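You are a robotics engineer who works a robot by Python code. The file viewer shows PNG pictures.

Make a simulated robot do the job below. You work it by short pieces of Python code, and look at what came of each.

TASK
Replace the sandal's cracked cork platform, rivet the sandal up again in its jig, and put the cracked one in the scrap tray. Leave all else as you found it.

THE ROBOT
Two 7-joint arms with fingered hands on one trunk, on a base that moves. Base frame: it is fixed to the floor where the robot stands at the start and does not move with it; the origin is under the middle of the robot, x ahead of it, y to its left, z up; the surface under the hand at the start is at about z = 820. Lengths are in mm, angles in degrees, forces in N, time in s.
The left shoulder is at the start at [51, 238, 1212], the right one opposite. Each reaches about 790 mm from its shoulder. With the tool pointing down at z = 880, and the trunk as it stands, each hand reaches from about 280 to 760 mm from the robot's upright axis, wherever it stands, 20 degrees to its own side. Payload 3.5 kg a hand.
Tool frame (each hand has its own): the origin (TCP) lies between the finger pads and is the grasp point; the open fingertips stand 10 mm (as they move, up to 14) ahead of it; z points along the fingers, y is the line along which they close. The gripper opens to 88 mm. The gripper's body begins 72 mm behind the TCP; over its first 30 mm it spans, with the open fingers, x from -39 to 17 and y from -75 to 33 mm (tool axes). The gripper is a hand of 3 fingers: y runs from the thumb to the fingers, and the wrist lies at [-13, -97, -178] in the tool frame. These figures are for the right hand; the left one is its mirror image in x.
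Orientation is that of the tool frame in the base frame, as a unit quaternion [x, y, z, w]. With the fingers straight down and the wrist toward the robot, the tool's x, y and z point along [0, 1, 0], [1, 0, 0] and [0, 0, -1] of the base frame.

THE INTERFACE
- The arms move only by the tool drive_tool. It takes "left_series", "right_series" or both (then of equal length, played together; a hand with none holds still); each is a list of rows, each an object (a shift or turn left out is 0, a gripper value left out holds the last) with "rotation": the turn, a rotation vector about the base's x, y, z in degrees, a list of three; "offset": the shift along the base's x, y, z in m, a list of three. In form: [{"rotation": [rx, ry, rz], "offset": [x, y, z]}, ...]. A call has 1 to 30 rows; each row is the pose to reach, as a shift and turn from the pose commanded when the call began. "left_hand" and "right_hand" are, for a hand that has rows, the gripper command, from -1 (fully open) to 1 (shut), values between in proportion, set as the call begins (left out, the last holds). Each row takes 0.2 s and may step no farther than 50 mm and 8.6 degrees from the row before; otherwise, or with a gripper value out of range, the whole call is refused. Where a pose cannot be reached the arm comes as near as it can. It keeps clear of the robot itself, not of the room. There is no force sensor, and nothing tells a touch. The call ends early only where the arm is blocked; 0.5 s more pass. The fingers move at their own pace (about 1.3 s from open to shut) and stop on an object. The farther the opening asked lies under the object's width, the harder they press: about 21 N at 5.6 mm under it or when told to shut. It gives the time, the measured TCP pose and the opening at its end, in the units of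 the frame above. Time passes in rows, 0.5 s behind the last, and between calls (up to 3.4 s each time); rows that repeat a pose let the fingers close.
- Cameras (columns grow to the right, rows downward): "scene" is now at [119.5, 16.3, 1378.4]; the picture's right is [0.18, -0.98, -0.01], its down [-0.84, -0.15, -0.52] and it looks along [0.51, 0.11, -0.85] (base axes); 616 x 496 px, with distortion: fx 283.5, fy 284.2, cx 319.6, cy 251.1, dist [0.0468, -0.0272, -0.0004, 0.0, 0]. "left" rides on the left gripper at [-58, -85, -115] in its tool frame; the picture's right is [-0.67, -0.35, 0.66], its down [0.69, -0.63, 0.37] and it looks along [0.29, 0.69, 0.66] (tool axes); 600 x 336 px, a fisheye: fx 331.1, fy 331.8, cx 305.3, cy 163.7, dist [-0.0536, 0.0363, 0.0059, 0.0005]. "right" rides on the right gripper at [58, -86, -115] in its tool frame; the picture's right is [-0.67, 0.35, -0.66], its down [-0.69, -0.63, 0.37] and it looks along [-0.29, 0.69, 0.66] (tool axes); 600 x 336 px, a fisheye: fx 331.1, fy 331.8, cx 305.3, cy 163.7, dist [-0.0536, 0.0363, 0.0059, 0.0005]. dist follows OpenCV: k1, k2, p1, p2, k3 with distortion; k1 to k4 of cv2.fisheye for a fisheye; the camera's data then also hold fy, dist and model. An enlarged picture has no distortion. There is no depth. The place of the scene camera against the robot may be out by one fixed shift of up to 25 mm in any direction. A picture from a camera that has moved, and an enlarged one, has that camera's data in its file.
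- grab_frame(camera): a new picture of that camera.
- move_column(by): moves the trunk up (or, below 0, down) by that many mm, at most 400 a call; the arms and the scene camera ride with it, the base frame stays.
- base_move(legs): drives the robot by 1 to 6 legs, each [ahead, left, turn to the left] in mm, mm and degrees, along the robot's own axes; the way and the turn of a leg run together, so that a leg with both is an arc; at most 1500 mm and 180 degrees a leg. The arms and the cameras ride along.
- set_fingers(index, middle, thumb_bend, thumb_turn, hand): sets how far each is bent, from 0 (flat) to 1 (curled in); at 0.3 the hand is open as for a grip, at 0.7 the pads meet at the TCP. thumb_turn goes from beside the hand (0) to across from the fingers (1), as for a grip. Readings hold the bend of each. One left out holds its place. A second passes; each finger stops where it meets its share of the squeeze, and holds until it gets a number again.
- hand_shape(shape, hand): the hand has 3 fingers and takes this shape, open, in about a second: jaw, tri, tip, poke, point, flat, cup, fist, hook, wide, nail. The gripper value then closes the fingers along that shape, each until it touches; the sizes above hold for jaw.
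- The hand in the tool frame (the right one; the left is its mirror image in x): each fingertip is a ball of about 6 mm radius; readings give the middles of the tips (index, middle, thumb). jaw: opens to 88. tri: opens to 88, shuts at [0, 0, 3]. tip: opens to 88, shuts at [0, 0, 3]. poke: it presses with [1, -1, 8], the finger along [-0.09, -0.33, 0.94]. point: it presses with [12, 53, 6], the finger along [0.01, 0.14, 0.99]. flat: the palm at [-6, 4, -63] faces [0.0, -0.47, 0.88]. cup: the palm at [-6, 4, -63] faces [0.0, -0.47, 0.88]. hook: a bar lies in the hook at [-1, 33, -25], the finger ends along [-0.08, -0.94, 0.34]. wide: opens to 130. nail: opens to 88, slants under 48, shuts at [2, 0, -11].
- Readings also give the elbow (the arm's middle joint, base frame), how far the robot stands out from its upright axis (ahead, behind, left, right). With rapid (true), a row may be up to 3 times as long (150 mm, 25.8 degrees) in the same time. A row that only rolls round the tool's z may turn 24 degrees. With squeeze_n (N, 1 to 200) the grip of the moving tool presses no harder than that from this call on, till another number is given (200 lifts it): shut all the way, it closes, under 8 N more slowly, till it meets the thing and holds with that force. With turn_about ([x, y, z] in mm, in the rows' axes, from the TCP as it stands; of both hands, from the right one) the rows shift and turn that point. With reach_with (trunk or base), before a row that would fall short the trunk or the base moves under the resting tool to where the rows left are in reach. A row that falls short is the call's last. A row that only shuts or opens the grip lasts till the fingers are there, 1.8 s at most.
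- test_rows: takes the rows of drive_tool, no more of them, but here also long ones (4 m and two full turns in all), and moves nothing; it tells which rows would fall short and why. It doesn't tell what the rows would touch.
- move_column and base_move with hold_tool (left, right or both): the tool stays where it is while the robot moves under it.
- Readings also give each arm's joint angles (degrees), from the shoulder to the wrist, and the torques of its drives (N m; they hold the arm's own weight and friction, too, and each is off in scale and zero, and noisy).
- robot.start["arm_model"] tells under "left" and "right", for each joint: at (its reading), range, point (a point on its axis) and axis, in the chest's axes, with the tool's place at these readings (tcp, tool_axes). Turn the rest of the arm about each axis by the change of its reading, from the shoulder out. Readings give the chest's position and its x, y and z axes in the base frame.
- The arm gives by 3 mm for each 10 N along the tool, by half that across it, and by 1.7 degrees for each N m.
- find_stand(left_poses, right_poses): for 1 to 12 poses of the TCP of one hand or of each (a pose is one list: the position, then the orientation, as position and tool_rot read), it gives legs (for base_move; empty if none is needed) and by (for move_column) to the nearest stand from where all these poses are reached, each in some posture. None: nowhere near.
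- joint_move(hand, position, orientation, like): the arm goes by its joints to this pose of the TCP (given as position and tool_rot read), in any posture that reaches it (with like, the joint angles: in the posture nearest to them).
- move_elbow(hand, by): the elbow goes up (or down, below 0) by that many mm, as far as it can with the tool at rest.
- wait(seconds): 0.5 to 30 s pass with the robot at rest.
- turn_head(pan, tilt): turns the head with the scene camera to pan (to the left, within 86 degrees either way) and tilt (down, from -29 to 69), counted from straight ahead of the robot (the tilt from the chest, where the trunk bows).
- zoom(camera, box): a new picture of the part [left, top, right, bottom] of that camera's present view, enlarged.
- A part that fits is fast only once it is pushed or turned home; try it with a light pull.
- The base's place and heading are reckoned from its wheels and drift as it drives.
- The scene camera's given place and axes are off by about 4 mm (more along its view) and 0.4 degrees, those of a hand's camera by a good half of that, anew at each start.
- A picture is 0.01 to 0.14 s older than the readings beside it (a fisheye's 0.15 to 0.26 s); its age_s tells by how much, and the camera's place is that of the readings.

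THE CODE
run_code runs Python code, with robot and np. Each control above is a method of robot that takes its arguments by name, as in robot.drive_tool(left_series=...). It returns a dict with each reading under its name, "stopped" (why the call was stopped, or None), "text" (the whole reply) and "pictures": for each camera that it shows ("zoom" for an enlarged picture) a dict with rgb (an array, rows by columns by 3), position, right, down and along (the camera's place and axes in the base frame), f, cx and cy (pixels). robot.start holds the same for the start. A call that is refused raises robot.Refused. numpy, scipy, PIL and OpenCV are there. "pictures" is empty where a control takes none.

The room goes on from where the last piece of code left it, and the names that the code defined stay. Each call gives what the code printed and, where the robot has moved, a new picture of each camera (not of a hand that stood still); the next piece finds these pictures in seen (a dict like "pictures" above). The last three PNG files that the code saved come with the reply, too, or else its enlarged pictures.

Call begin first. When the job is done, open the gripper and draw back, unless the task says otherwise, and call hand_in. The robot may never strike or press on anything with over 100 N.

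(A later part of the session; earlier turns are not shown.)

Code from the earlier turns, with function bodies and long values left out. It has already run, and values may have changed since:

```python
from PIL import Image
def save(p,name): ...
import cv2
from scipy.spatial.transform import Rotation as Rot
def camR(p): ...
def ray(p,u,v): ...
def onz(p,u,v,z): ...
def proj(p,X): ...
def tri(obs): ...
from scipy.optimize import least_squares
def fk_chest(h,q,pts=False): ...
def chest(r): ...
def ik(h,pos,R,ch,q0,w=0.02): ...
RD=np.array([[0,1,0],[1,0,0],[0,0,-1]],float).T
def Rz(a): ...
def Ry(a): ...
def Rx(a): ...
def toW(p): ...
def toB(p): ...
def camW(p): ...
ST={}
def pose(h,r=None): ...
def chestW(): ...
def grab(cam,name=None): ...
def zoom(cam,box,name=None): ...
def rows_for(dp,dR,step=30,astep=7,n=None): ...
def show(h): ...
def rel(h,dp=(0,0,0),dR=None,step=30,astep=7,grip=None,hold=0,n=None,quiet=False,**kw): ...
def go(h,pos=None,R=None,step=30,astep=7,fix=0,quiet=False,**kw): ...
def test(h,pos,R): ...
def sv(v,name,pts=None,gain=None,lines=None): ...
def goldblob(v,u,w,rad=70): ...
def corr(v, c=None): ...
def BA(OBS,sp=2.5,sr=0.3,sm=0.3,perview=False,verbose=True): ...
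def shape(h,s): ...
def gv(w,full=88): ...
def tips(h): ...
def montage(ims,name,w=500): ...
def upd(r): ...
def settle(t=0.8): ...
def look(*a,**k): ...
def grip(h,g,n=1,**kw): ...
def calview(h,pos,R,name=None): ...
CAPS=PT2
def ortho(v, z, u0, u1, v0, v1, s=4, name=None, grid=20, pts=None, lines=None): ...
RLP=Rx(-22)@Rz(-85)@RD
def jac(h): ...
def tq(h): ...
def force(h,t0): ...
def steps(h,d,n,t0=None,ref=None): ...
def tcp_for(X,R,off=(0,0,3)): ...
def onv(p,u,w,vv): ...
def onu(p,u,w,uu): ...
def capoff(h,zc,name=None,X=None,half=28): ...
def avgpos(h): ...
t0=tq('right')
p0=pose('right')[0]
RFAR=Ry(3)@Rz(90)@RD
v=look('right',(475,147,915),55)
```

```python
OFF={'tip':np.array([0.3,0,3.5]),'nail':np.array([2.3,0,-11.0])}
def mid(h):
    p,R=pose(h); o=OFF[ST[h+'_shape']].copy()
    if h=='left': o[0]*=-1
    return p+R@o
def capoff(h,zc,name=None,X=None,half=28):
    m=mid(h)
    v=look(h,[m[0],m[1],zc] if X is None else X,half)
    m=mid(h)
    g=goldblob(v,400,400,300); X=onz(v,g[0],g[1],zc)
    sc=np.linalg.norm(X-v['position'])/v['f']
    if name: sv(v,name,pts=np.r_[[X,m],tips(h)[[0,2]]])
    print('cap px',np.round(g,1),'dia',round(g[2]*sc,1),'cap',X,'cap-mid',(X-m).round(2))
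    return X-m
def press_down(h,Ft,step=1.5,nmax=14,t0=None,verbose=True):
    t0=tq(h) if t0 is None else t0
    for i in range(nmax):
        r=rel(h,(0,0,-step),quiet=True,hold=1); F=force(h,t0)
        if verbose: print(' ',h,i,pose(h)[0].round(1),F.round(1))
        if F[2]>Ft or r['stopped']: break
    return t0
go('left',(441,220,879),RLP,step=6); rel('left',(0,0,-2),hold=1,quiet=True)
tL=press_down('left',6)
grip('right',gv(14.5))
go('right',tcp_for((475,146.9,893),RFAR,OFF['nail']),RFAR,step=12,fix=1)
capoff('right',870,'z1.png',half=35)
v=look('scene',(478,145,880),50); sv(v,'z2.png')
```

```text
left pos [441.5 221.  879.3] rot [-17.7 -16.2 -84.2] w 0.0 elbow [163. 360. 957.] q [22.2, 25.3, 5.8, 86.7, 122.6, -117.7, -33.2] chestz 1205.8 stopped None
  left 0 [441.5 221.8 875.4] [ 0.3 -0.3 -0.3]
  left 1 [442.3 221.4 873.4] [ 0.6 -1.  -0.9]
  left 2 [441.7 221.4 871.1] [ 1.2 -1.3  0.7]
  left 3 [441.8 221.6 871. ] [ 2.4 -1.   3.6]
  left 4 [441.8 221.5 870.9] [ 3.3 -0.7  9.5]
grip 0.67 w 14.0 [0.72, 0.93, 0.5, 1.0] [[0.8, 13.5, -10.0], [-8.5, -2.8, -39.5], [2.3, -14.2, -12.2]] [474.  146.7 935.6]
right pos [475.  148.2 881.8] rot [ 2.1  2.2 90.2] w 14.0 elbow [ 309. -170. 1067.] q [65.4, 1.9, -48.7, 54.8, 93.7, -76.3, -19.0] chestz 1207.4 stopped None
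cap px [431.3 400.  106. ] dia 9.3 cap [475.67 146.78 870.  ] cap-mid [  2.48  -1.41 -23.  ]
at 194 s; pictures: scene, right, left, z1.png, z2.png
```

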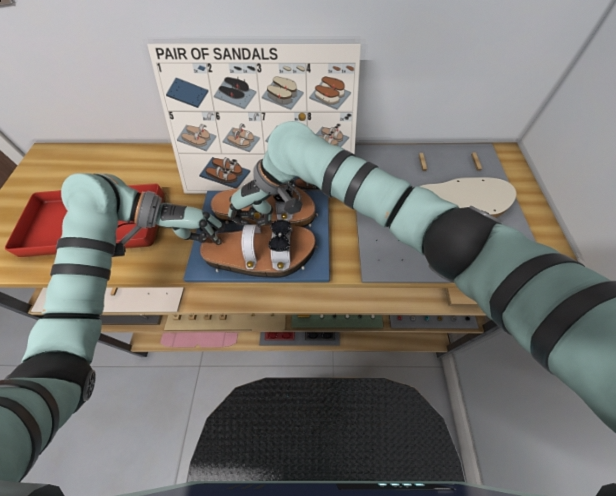

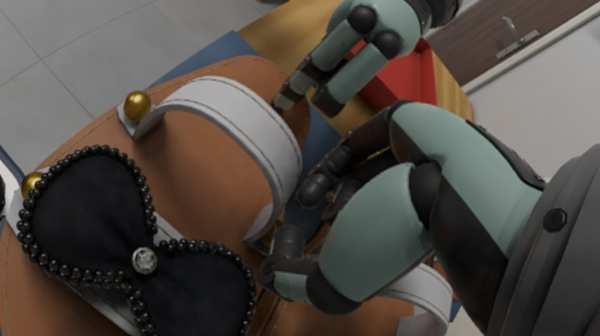

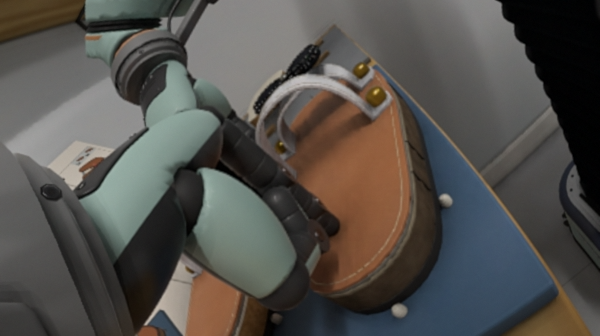

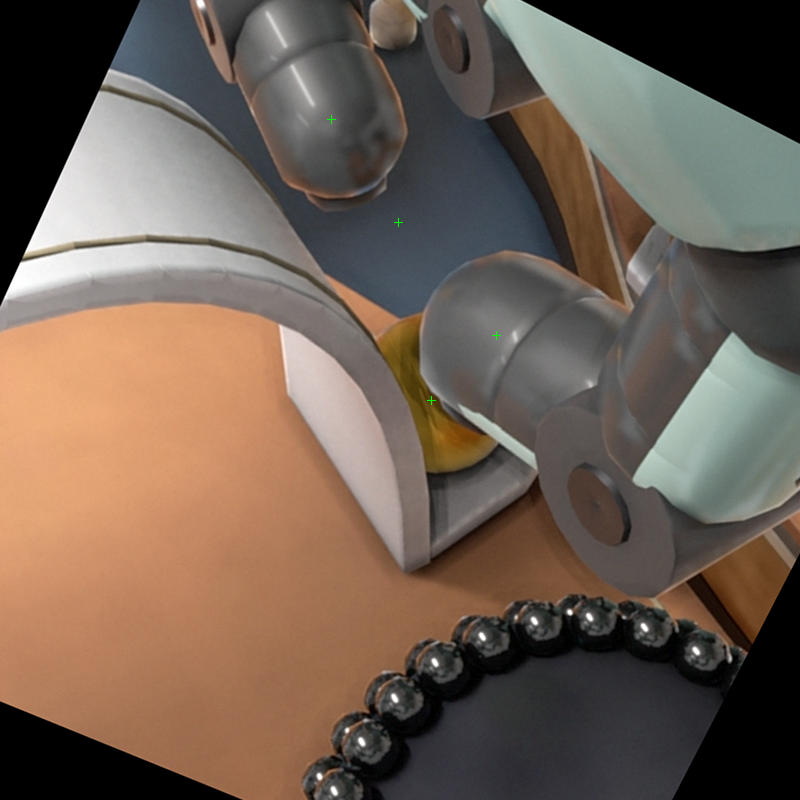

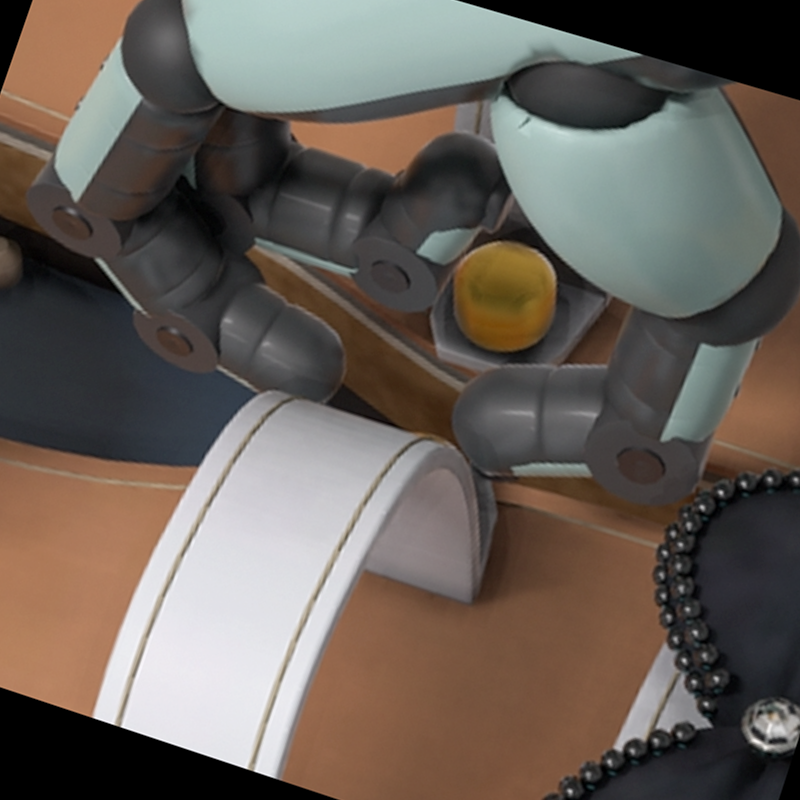

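```python
rel('right',(2.6,-1.1,-10),step=5,hold=1)
capoff('right',870,'z1.png',half=25)
rel('right',(0,0,-4),hold=1)
tR=press_down('right',3,step=1.2,nmax=10)
capoff('right',870,'z2.png',half=25)
```

```text
right pos [478.3 147.9 871.9] rot [ 2.3  2.3 90. ] w 14.0 elbow [ 308. -165. 1065.] q [65.1, 1.0, -48.4, 52.2, 93.5, -75.3, -21.5] chestz 1207.4 stopped None
cap px [401.5 416.8 171.2] dia 10.6 cap [475.96 146.59 870.  ] cap-mid [ -0.67  -1.32 -13.1 ]
right pos [476.8 145.5 868. ] rot [ 2.1  2.2 90.1] w 14.0 elbow [ 307. -166. 1066.] q [64.7, 0.9, -48.5, 52.0, 93.3, -75.0, -22.0] chestz 1207.4 stopped None
  right 0 [477.9 146.2 866.3] [-0.2  0.2 -0.3]
  right 1 [478.4 147.1 865. ] [ 0.1  0.2 -0.1]
  right 2 [479.6 145.5 863.1] [ 0. -0.  0.]
  right 3 [477.8 147.4 863.9] [-0.  -0.4  1.1]
  right 4 [477.6 147.5 863.7] [-1.  -2.1  5.1]
cap px [430.3 382.2 185.1] dia 11.6 cap [478.21 147.8  870.  ] cap-mid [ 2.44  0.43 -4.9 ]
at 202 s; pictures: scene, right, z1.png, z2.png
```

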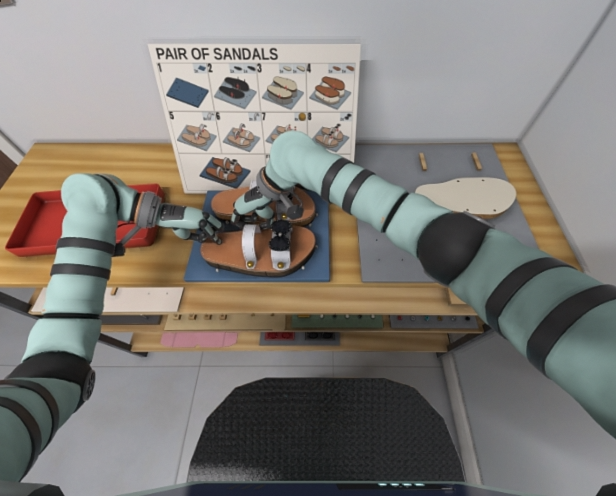

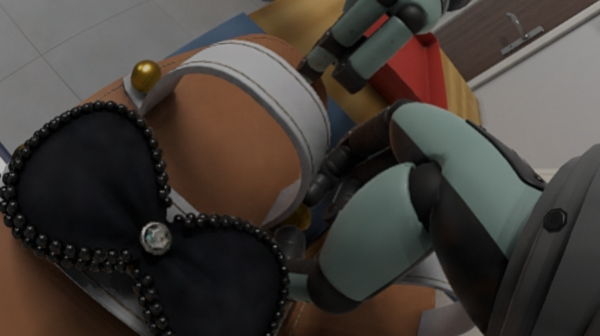

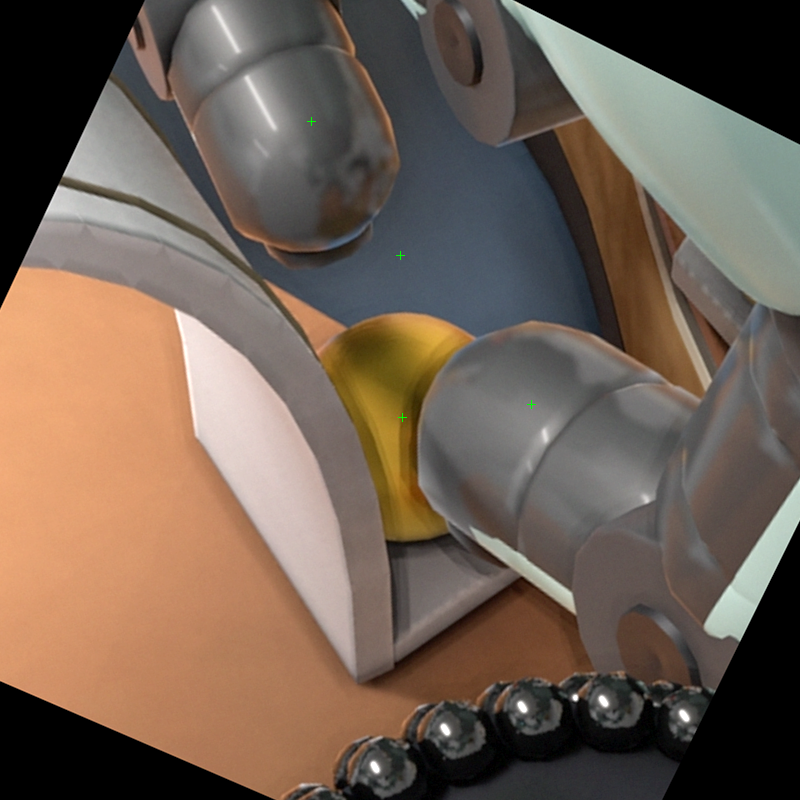

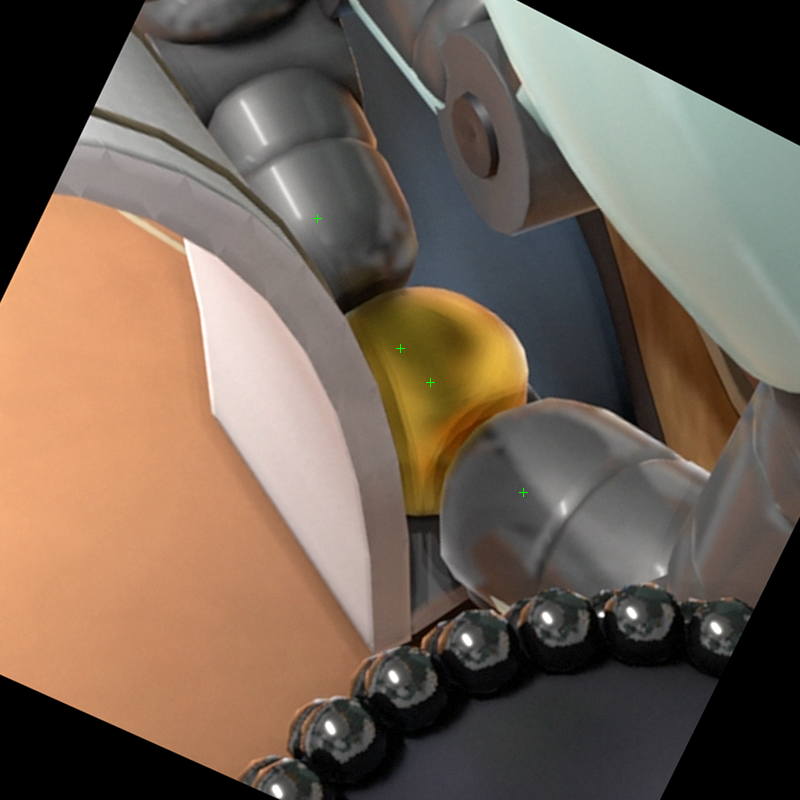

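```python
grip('right',1,squeeze_n=200); print('   F',force('right',tR).round(1))
look('right',(476,147,871),20,'a0.png')
p0=pose('right')[0]; tL1=tq('left')
for i in range(9):
    rel('right',(0,0,2),quiet=True); p=pose('right')[0]; F=force('right',tR)
    print(i,p.round(1),(p-p0-[0,0,2*(i+1)]).round(1),F.round(1),ST['right_gripper_width'],ST['right_fingertips'][0],ST['right_fingertips'][2],'L',force('left',tL).round(1))
    if p[2]-p0[2]>4: break
look('right',(476,147,875),20,'a1.png')
montage(['a0.png','a1.png'],'z1.png',700)
v=look('scene',(478,145,880),50); sv(v,'z2.png')
```

```text
grip 1 w 10.0 [0.73, 1.0, 0.5, 1.0] [[3.2, 10.9, -10.6], [-7.7, -2.1, -48.6], [2.4, -10.9, -12.2]] [477.7 148.1 861. ]
   F [1.2 2.  1.8]
0 [477.8 147.6 863.3] [ 0.1 -0.5  0.3] [ 2.6  1.2 -1.3] 8.9 [3.2, 10.9, -10.6] [2.4, -10.9, -12.2] L [0.2 0.9 6. ]
1 [478.4 147.6 862.3] [ 0.7 -0.5 -2.7] [ 0.9  2.9 -5.2] 8.0 [2.9, 10.7, -9.7] [2.4, -10.9, -12.2] L [0.3 1.  7. ]
2 [478.6 147.3 863.8] [ 1.  -0.8 -3.2] [ 1.5  1.7 -7.4] 7.3 [2.9, 10.7, -9.7] [2.4, -10.2, -11.9] L [ 1.2 -0.3  6.4]
3 [477.5 148.2 866.3] [-0.2  0.2 -2.7] [ 0.9  1.1 -5.6] 4.9 [3.4, 8.4, -10.1] [2.4, -10.2, -11.9] L [1.2 0.5 7.5]
at 207 s; pictures: scene, right, a1.png, z1.png, z2.png
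```

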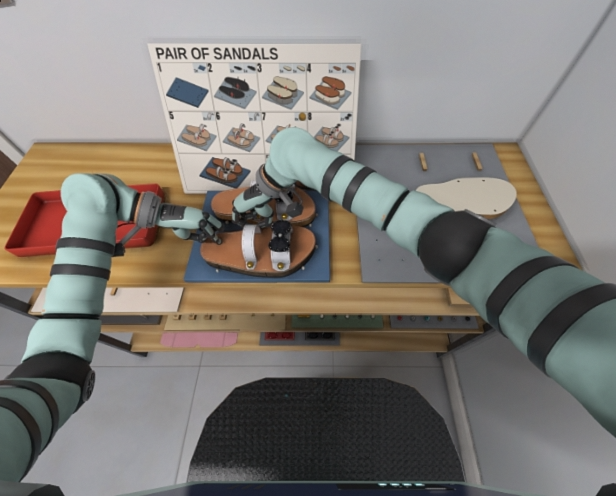

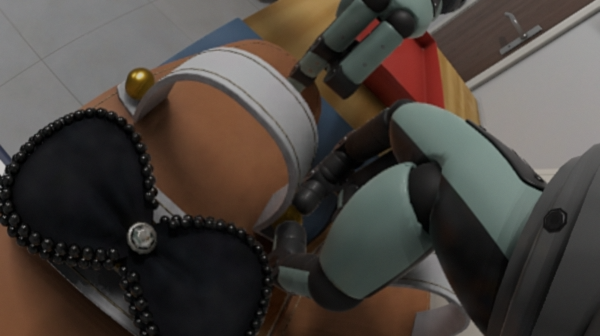

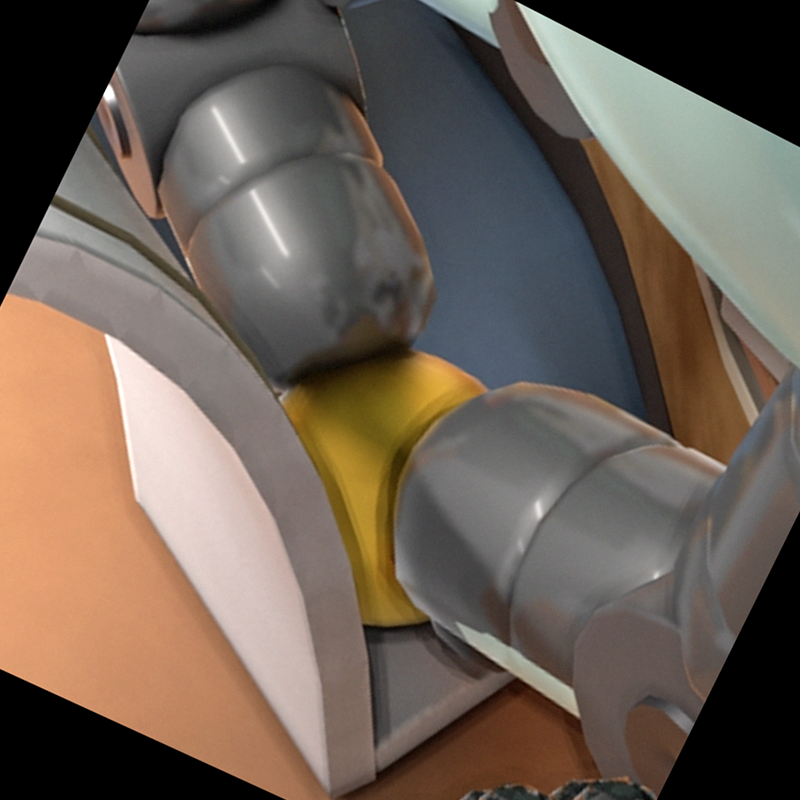

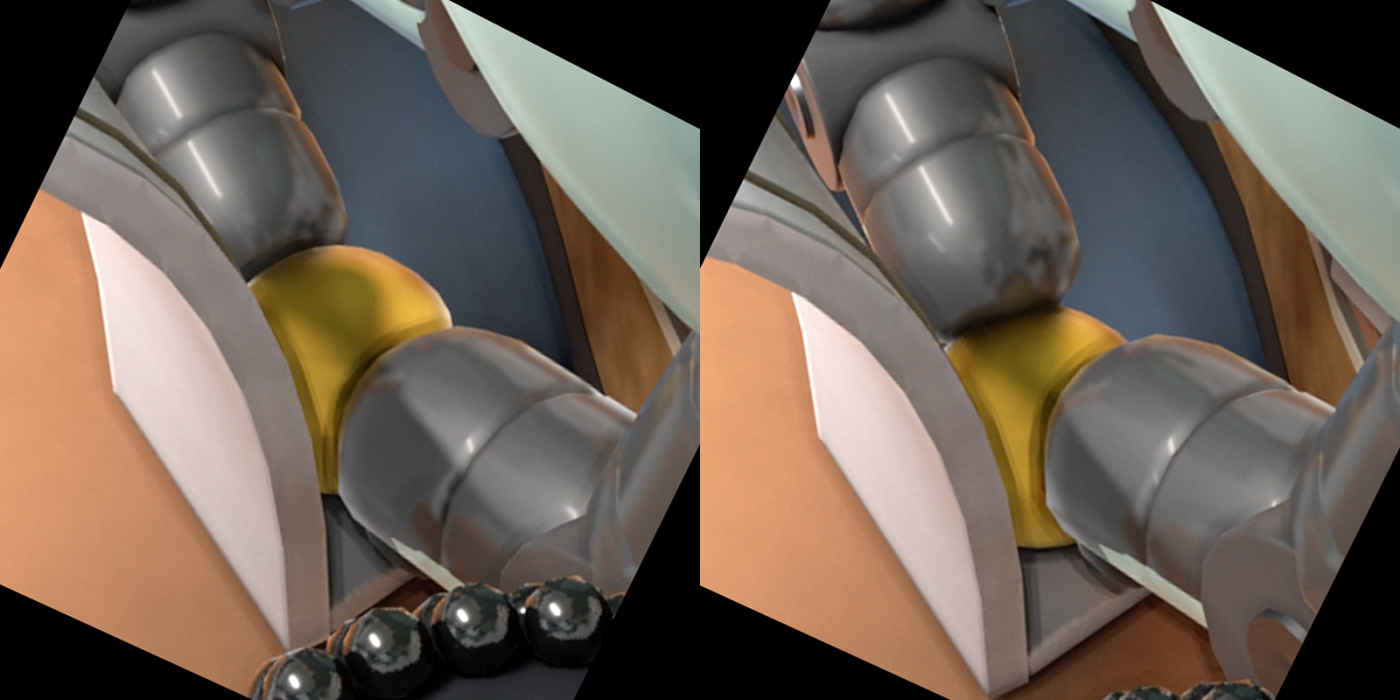

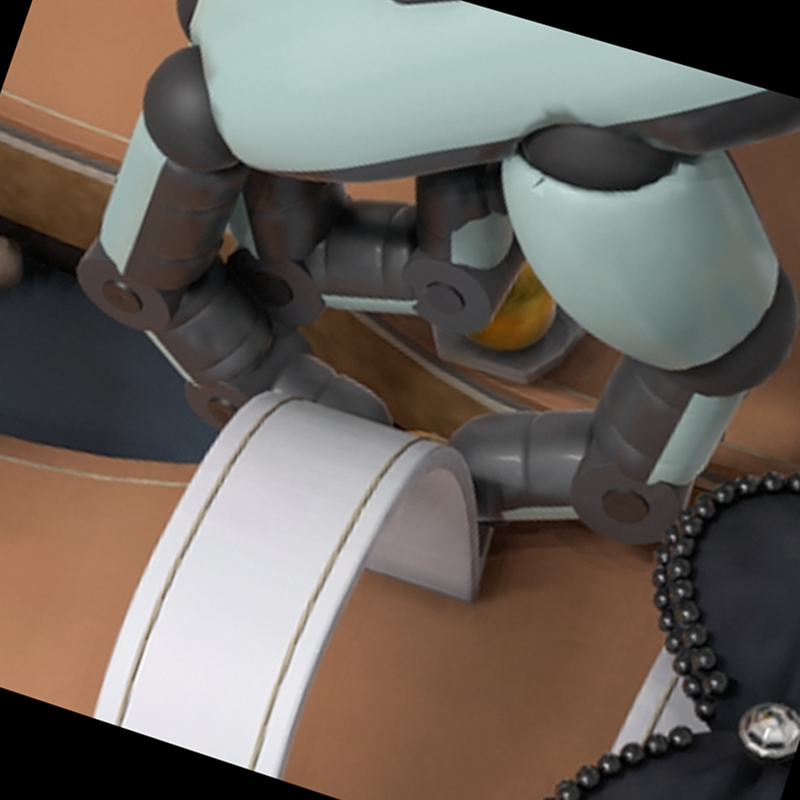

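```python
rel('right',(0,0,-3),hold=1)
grip('right',gv(15),squeeze_n=200)
rel('left',(0,0,-2),hold=1); print(force('left',tL))
press_down('right',5,step=1.5,nmax=8,t0=tR)
capoff('right',870,'a0.png',half=20)
grip('right',1,squeeze_n=200); print('   F',force('right',tR).round(1))
look('right',(476,147,871),20,'a1.png')
montage(['a0.png','a1.png'],'z1.png',700)
```

```text
right pos [477.4 148.3 865.8] rot [ 2.7  2.6 89.8] w 4.2 elbow [ 307. -163. 1063.] q [64.8, 0.6, -48.1, 51.3, 93.7, -75.1, -22.3] chestz 1207.3 stopped None
grip 0.659 w 16.0 [0.72, 0.93, 0.5, 1.0] [[1.9, 14.1, -9.6], [-7.3, -2.9, -40.3], [2.1, -13.6, -11.8]] [477.4 146.2 867.5]
left pos [441.  221.1 870.3] rot [-17.7 -16.4 -84.2] w 0.0 elbow [162. 361. 956.] q [22.1, 24.9, 6.0, 85.3, 122.0, -117.4, -34.9] chestz 1207.8 stopped None
[3.24 0.79 8.72]
  right 0 [479.1 145.9 864.2] [-0.2  0.1  0. ]
  right 1 [478.4 146.3 863.9] [-0.2 -0.3  0.2]
  right 2 [479.1 148.4 863.3] [ 0.1 -0.2  0.5]
  right 3 [479.1 148.2 863.2] [ 0.6 -1.4  4. ]
  right 4 [478.1 147.  861.2] [ 0.2 -1.5  5.7]
cap px [393.1 424.2 228. ] dia 11.3 cap [475.29 145.77 870.  ] cap-mid [-1.2  -1.41 -2.42]
grip 1 w 11.2 [0.73, 1.0, 0.5, 1.0] [[2.9, 11.5, -9.8], [-7.0, -2.6, -48.8], [2.4, -11.8, -13.0]] [477.5 147.7 860.5]
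   F [ 1.9 -0.1  4.5]
at 217 s; pictures: scene, right, a0.png, a1.png, z1.png
```

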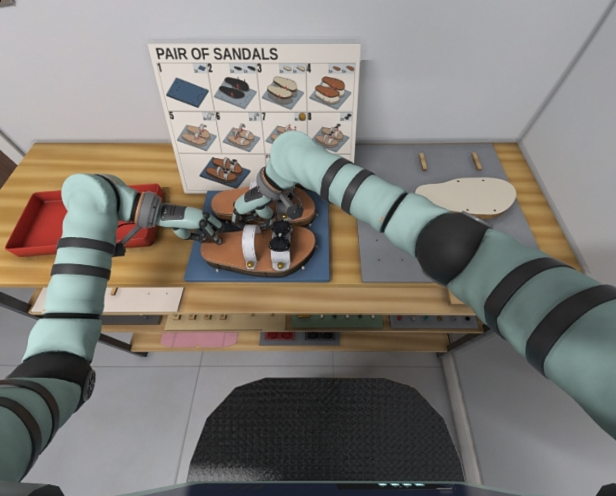

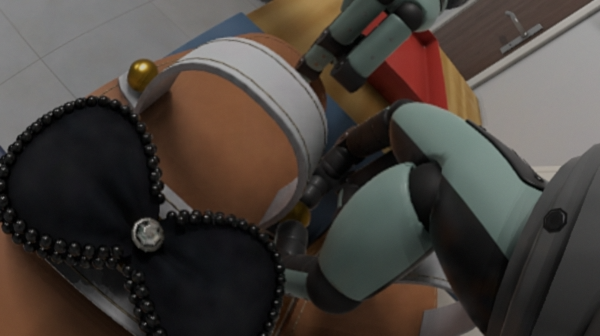

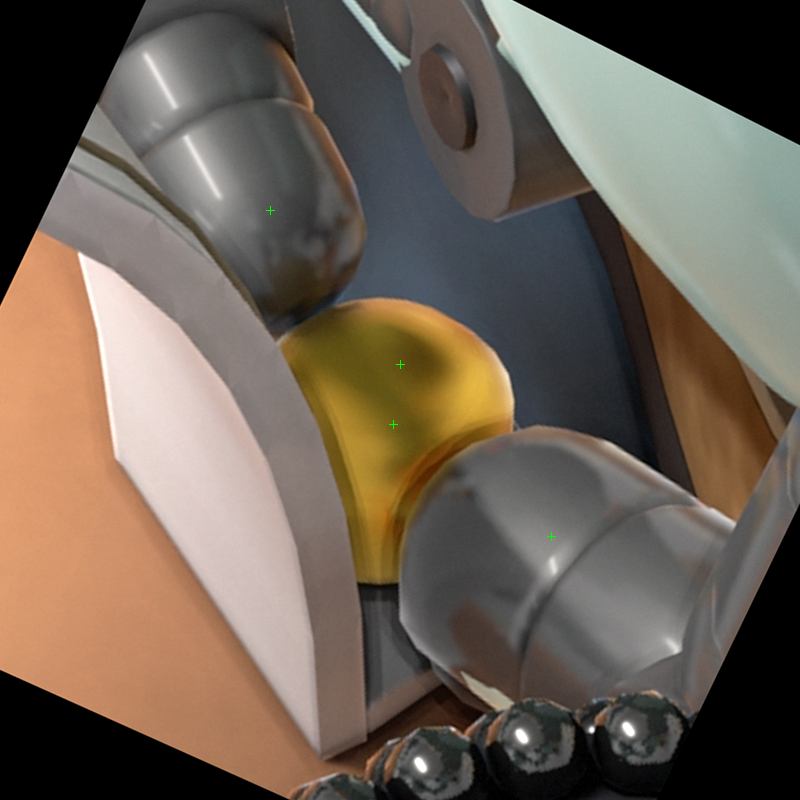

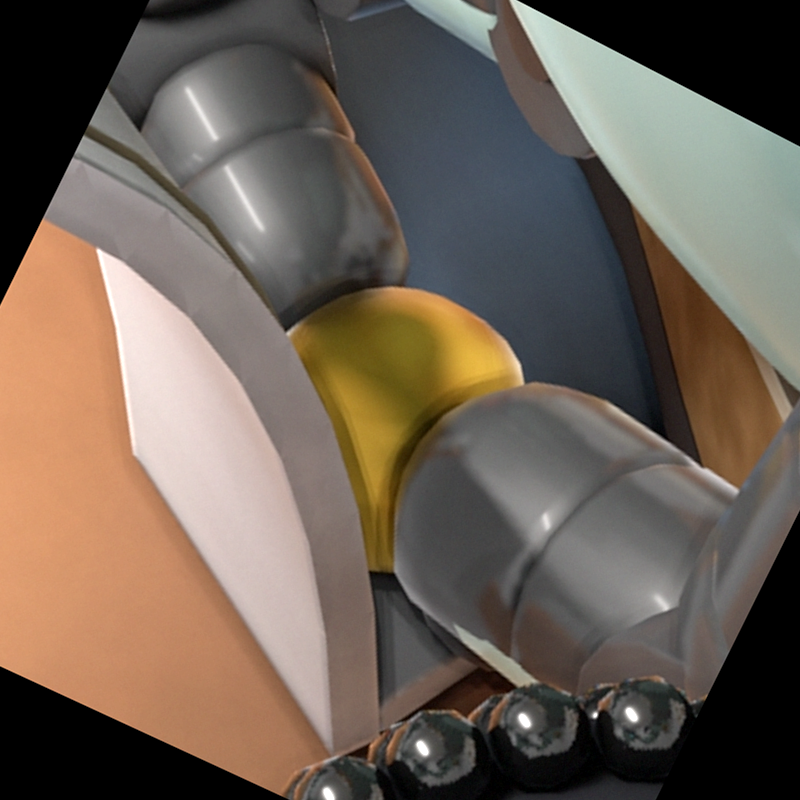

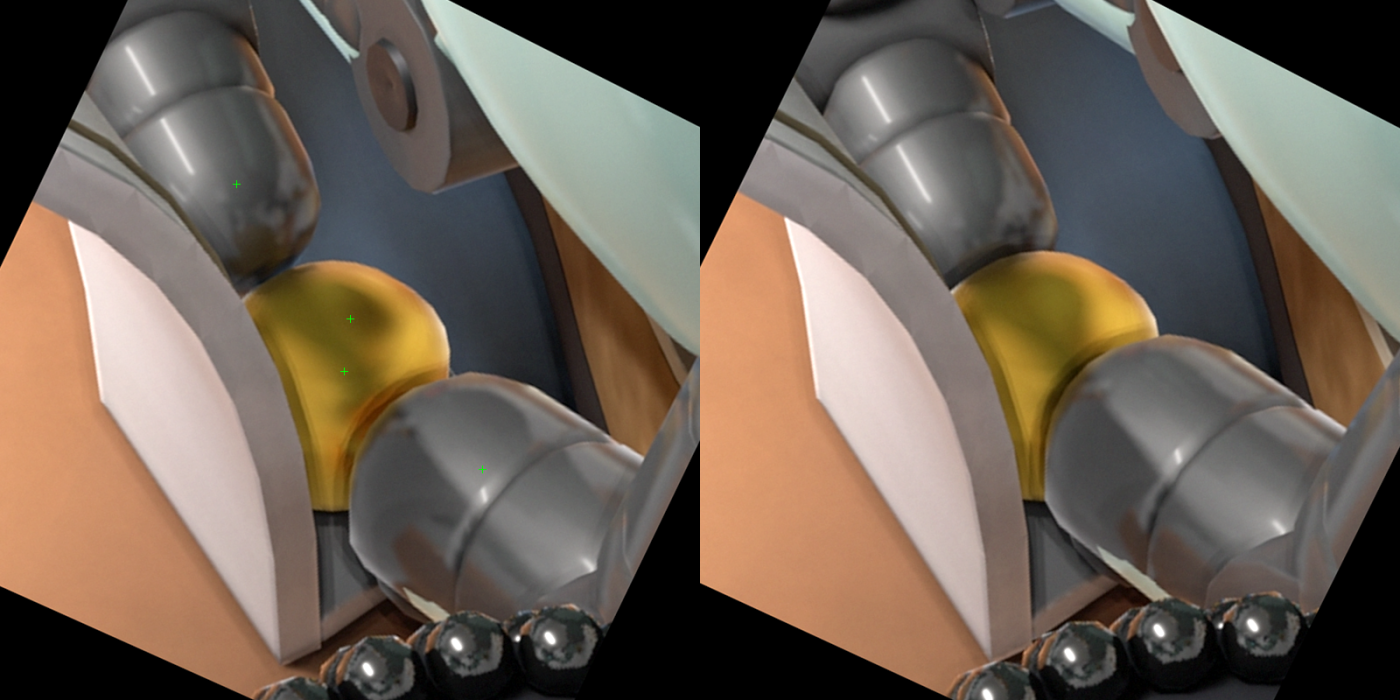

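```python
rel('right',(0,0,18),n=2); print(force('right',tR).round(1),ST['right_fingertips'],'L',force('left',tL).round(1))
look('right',(476,147,880),25,'z1.png')
v=look('scene',(478,145,885),50); sv(v,'z2.png'); print(ST['right_gripper_width'],ST['right_fingertips'])
```

```text
right pos [478.6 147.8 878.1] rot [ 2.8  2.7 89.8] w 2.1 elbow [ 307. -166. 1067.] q [65.5, 1.2, -47.8, 52.5, 94.2, -76.4, -20.6] chestz 1206.6 stopped None
[ 0.2  0.5 -0.8] [[3.0, 4.5, -11.8], [-7.0, -2.6, -48.8], [3.2, -5.2, -14.9]] L [ 3.2 -0.   7.6]
0.0 [[4.6, 3.3, -10.6], [-7.4, -2.5, -41.2], [2.2, -5.2, -11.9]]
at 219 s; pictures: scene, right, z1.png, z2.png
```

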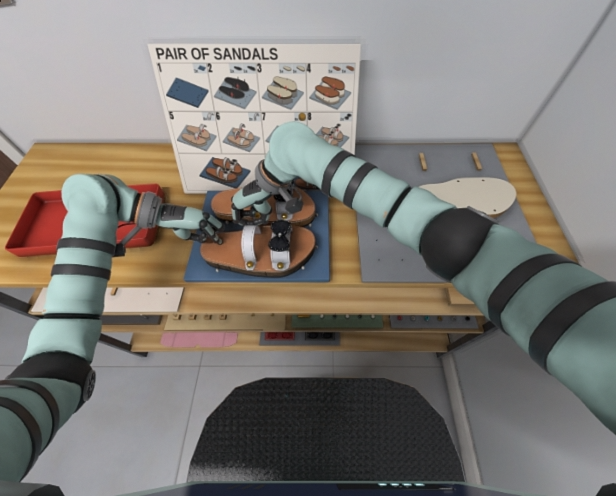

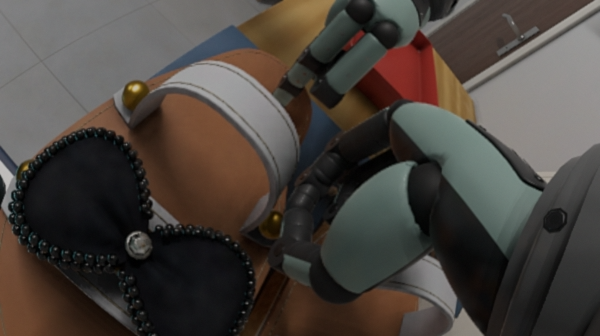

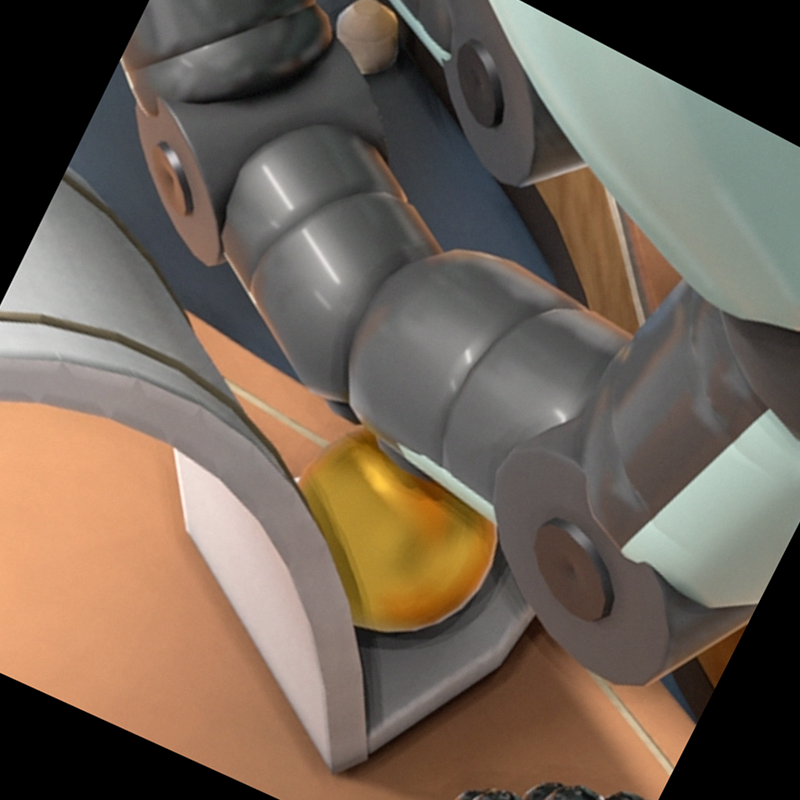

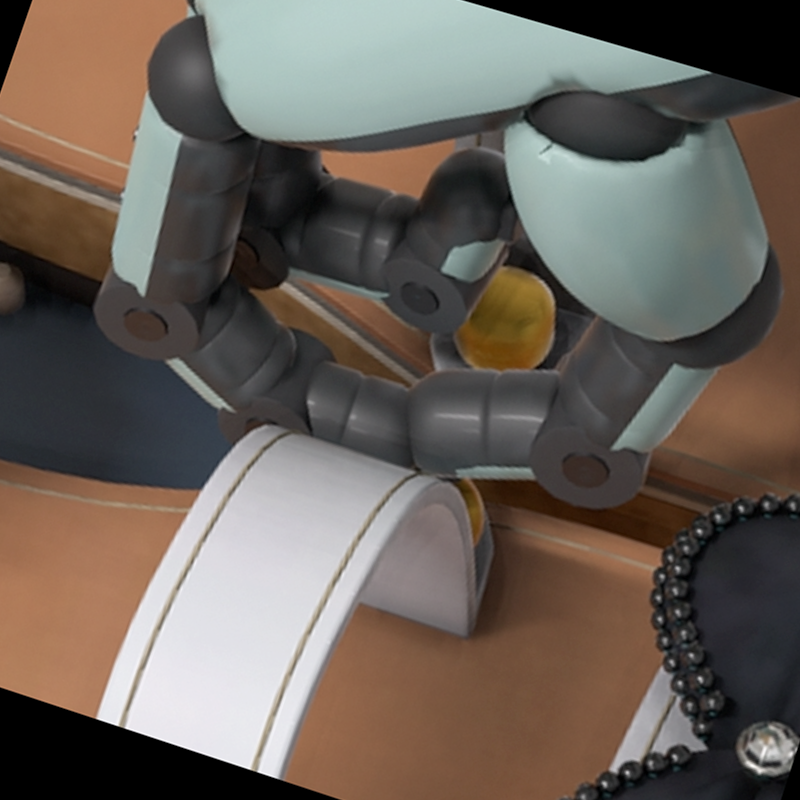

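```python
rel('right',(1,0,10),quiet=True)
grip('right',gv(24))
rel('left',(0,0,22),step=10)
go('right',(490,130,925),RFAR)
a=look('right',(475,147,870),22); sv(a,'z1.png',pts=[CAPS['RF']])
go('left',(520,260,935),Rx(-30)@Rz(-95)@RD)
b=look('left',(475,147,870),22); sv(b,'z2.png',pts=[CAPS['RF']])
c=look('left',(431,147,875),65); sv(c,'z3.png',pts=[CAPS['RF'],CAPS['RN']])
```

```text
grip 0.455 w 23.9 [0.7, 0.93, 0.5, 1.0] [[2.5, 18.0, -10.6], [-6.9, -3.0, -40.7], [2.0, -19.2, -11.1]] [477.3 145.2 886.5]
left pos [441.7 220.9 887.9] rot [-17.7 -16.1 -84.1] w 0.0 elbow [161. 369. 958.] q [22.5, 26.7, 5.1, 87.9, 123.8, -117.0, -31.6] chestz 1207.2 stopped None
right pos [490.1 131.  927. ] rot [ 1.9  1.9 89.7] w 23.9 elbow [ 323. -186. 1083.] q [68.3, 5.9, -46.2, 59.5, 97.6, -82.2, -14.4] chestz 1207.2 stopped None
left pos [518.6 259.5 934.8] rot [-22.9 -24.8 -92.6] w 0.0 elbow [ 255.  374. 1034.] q [43.7, 32.7, 3.0, 53.5, 142.4, -130.5, -43.4] chestz 1207.6 stopped None
at 227 s; pictures: scene, right, left, z1.png, z2.png, z3.png
```

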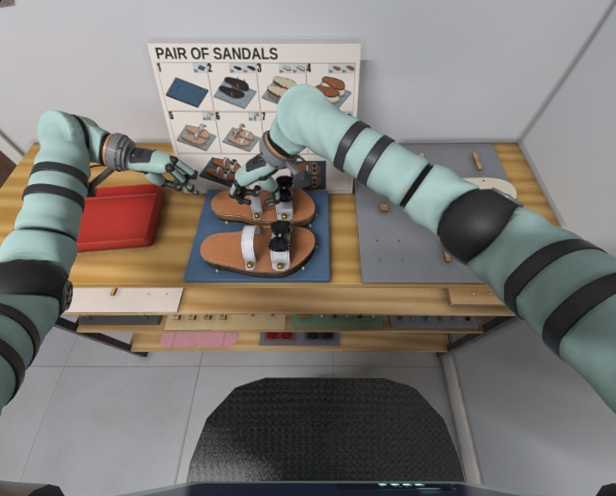

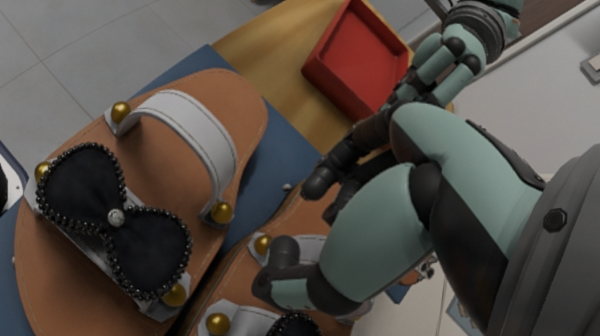

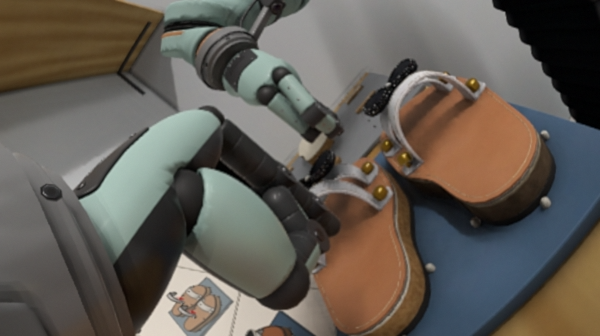

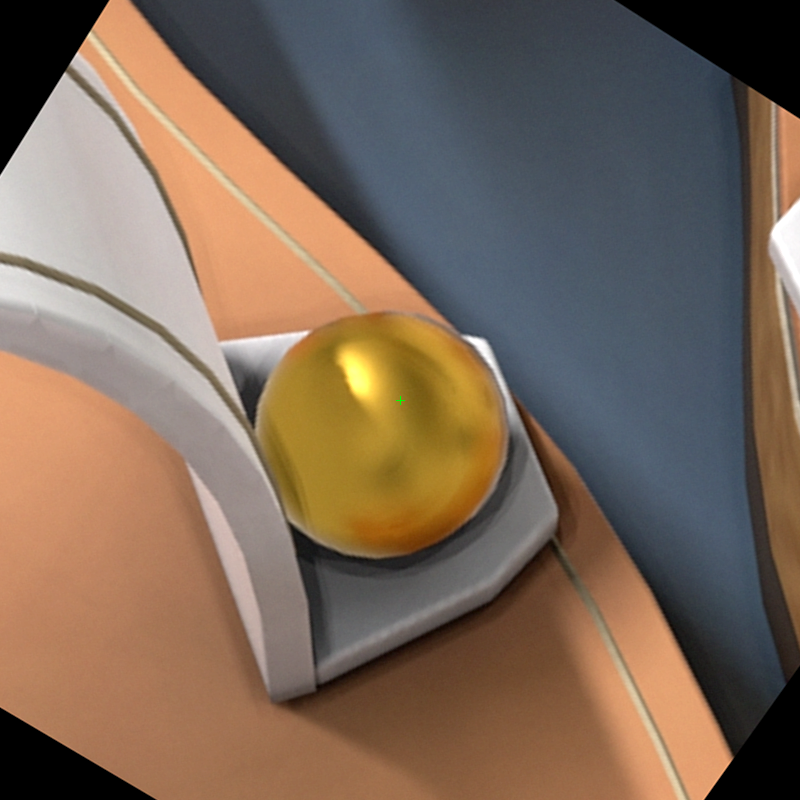

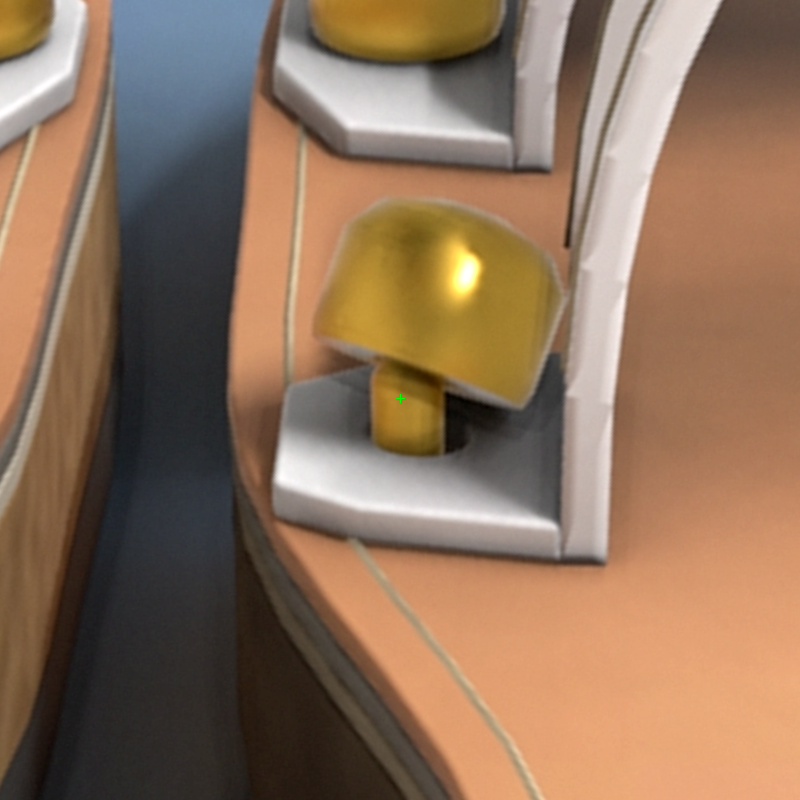

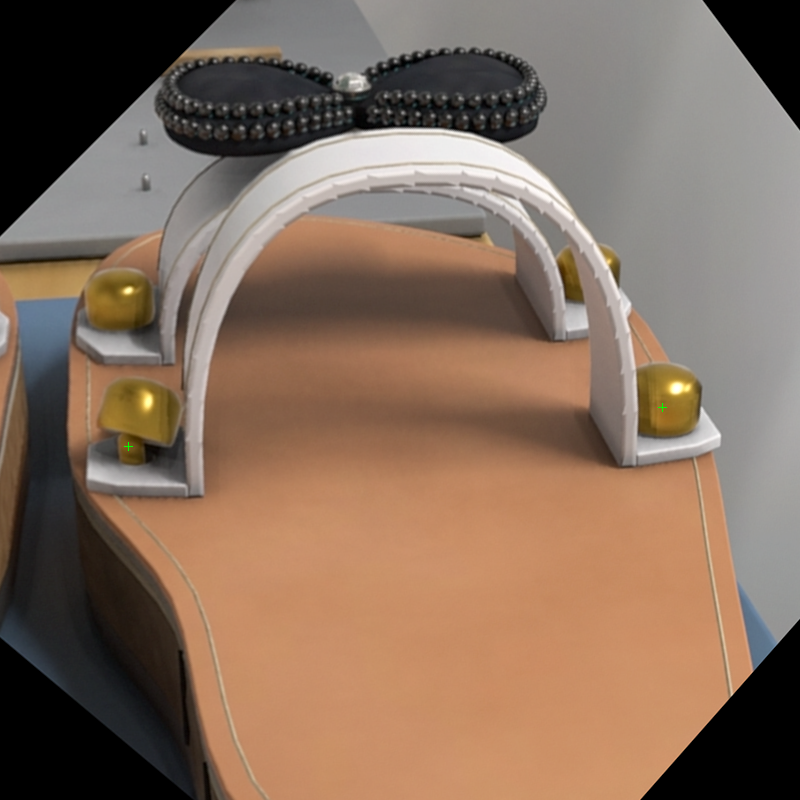

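```python
from scipy.optimize import minimize
PROF=[(6.0,0),(6.5,0.5),(6.5,6.1),(5.2,8.5),(3,9.5),(0.01,9.9)]
th=np.linspace(0,2*np.pi,48,endpoint=False)
CAPM=np.array([[r*np.cos(t),r*np.sin(t),h] for r,h in PROF for t in th])
def goldmask(v,u,w,rad):
    im=np.asarray(v['rgb']).astype(np.uint8); hsv=cv2.cvtColor(cv2.GaussianBlur(im,(0,0),1.2),cv2.COLOR_RGB2HSV)
    m=((hsv[...,0]>=16)&(hsv[...,0]<=35)&(hsv[...,1]>140)).astype(np.uint8)
    m=cv2.morphologyEx(m,cv2.MORPH_CLOSE,np.ones((7,7)))
    yy,xx=np.mgrid[:m.shape[0],:m.shape[1]]; m[(xx-u)**2+(yy-w)**2>rad**2]=0
    cs,_=cv2.findContours(m,cv2.RETR_EXTERNAL,cv2.CHAIN_APPROX_NONE)
    return max(cs,key=cv2.contourArea)[:,0,:].astype(float)
def hull_of(v,X):
    uv=proj(v,X).astype(np.float32); return cv2.convexHull(uv)[:,0,:]
def fitcap(items,x0,free_tilt=True,shift=True):
    # items: (view, contour points). x: base centre xyz, tilt rotvec xy (deg)
    def model(x): return CAPM@Rot.from_rotvec(np.radians([x[3],x[4],0])).as_matrix().T+x[:3]
    def f(x):
        X=model(x); res=[]
        for v,c in items:
            h=hull_of(v,X); sc=np.linalg.norm(x[:3]-v['position'])/v['f']
            res+= [cv2.pointPolygonTest(h,(float(p[0]),float(p[1])),True)*sc for p in c[::max(1,len(c)//60)]]
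        return np.r_[res,(x[3:5]-np.array(x0[3:5]))*(0.002 if free_tilt else 10)]
    s=least_squares(f,np.array(x0,float),diff_step=None,x_scale=[1,1,1,8,8],loss='soft_l1',f_scale=0.15,jac=lambda x:np.array([(f(x+d)-f(x-d))/(2*d.sum()) for d in np.diag([.05,.05,.05,.5,.5])]).T)
    return s.x,model(s.x),np.median(np.abs(s.fun))
ca=goldmask(a,385,432,150); cb=goldmask(b,440,300,150); cb=cb[~((cb[:,1]>352)&(cb[:,0]>365)&(cb[:,0]<452))]
x,X,e=fitcap([(a,ca),(b,cb)],[474,147,871,25,-15]); print(x,e)
Rc=Rot.from_rotvec(np.radians([x[3],x[4],0])).as_matrix(); print('centre',x[:3]+Rc@[0,0,4.6],'axis',Rc[:,2])
sv(a,'a0.png',lines=[]);
for v,n in ((a,'a0.png'),(b,'a1.png')):
    im=np.asarray(Image.open(n)).copy() if False else None
    sv(v,n); im=np.asarray(Image.open(n)).copy(); cv2.polylines(im,[np.round(hull_of(v,X)).astype(np.int32)],True,(0,255,255),1); Image.fromarray(im).save(n)
montage(['a0.png','a1.png'],'z1.png',700)
print('tab corner',tri([(a,316,683),(b,558,352)]),'tab corner2',tri([(a,222,343),(b,560,521)]))
```

```text
[473.62 145.18 870.04  27.66 -11.58] 0.3204883830284833
centre [472.73 143.06 874.03] axis [-0.19 -0.46  0.87]
tab corner (array([465.86, 133.7 , 866.54]), array([0.34, 0.34])) tab corner2 (array([466.79, 155.53, 867.11]), array([0.62, 0.62]))
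at 227 s; pictures: a0.png, a1.png, z1.png
```

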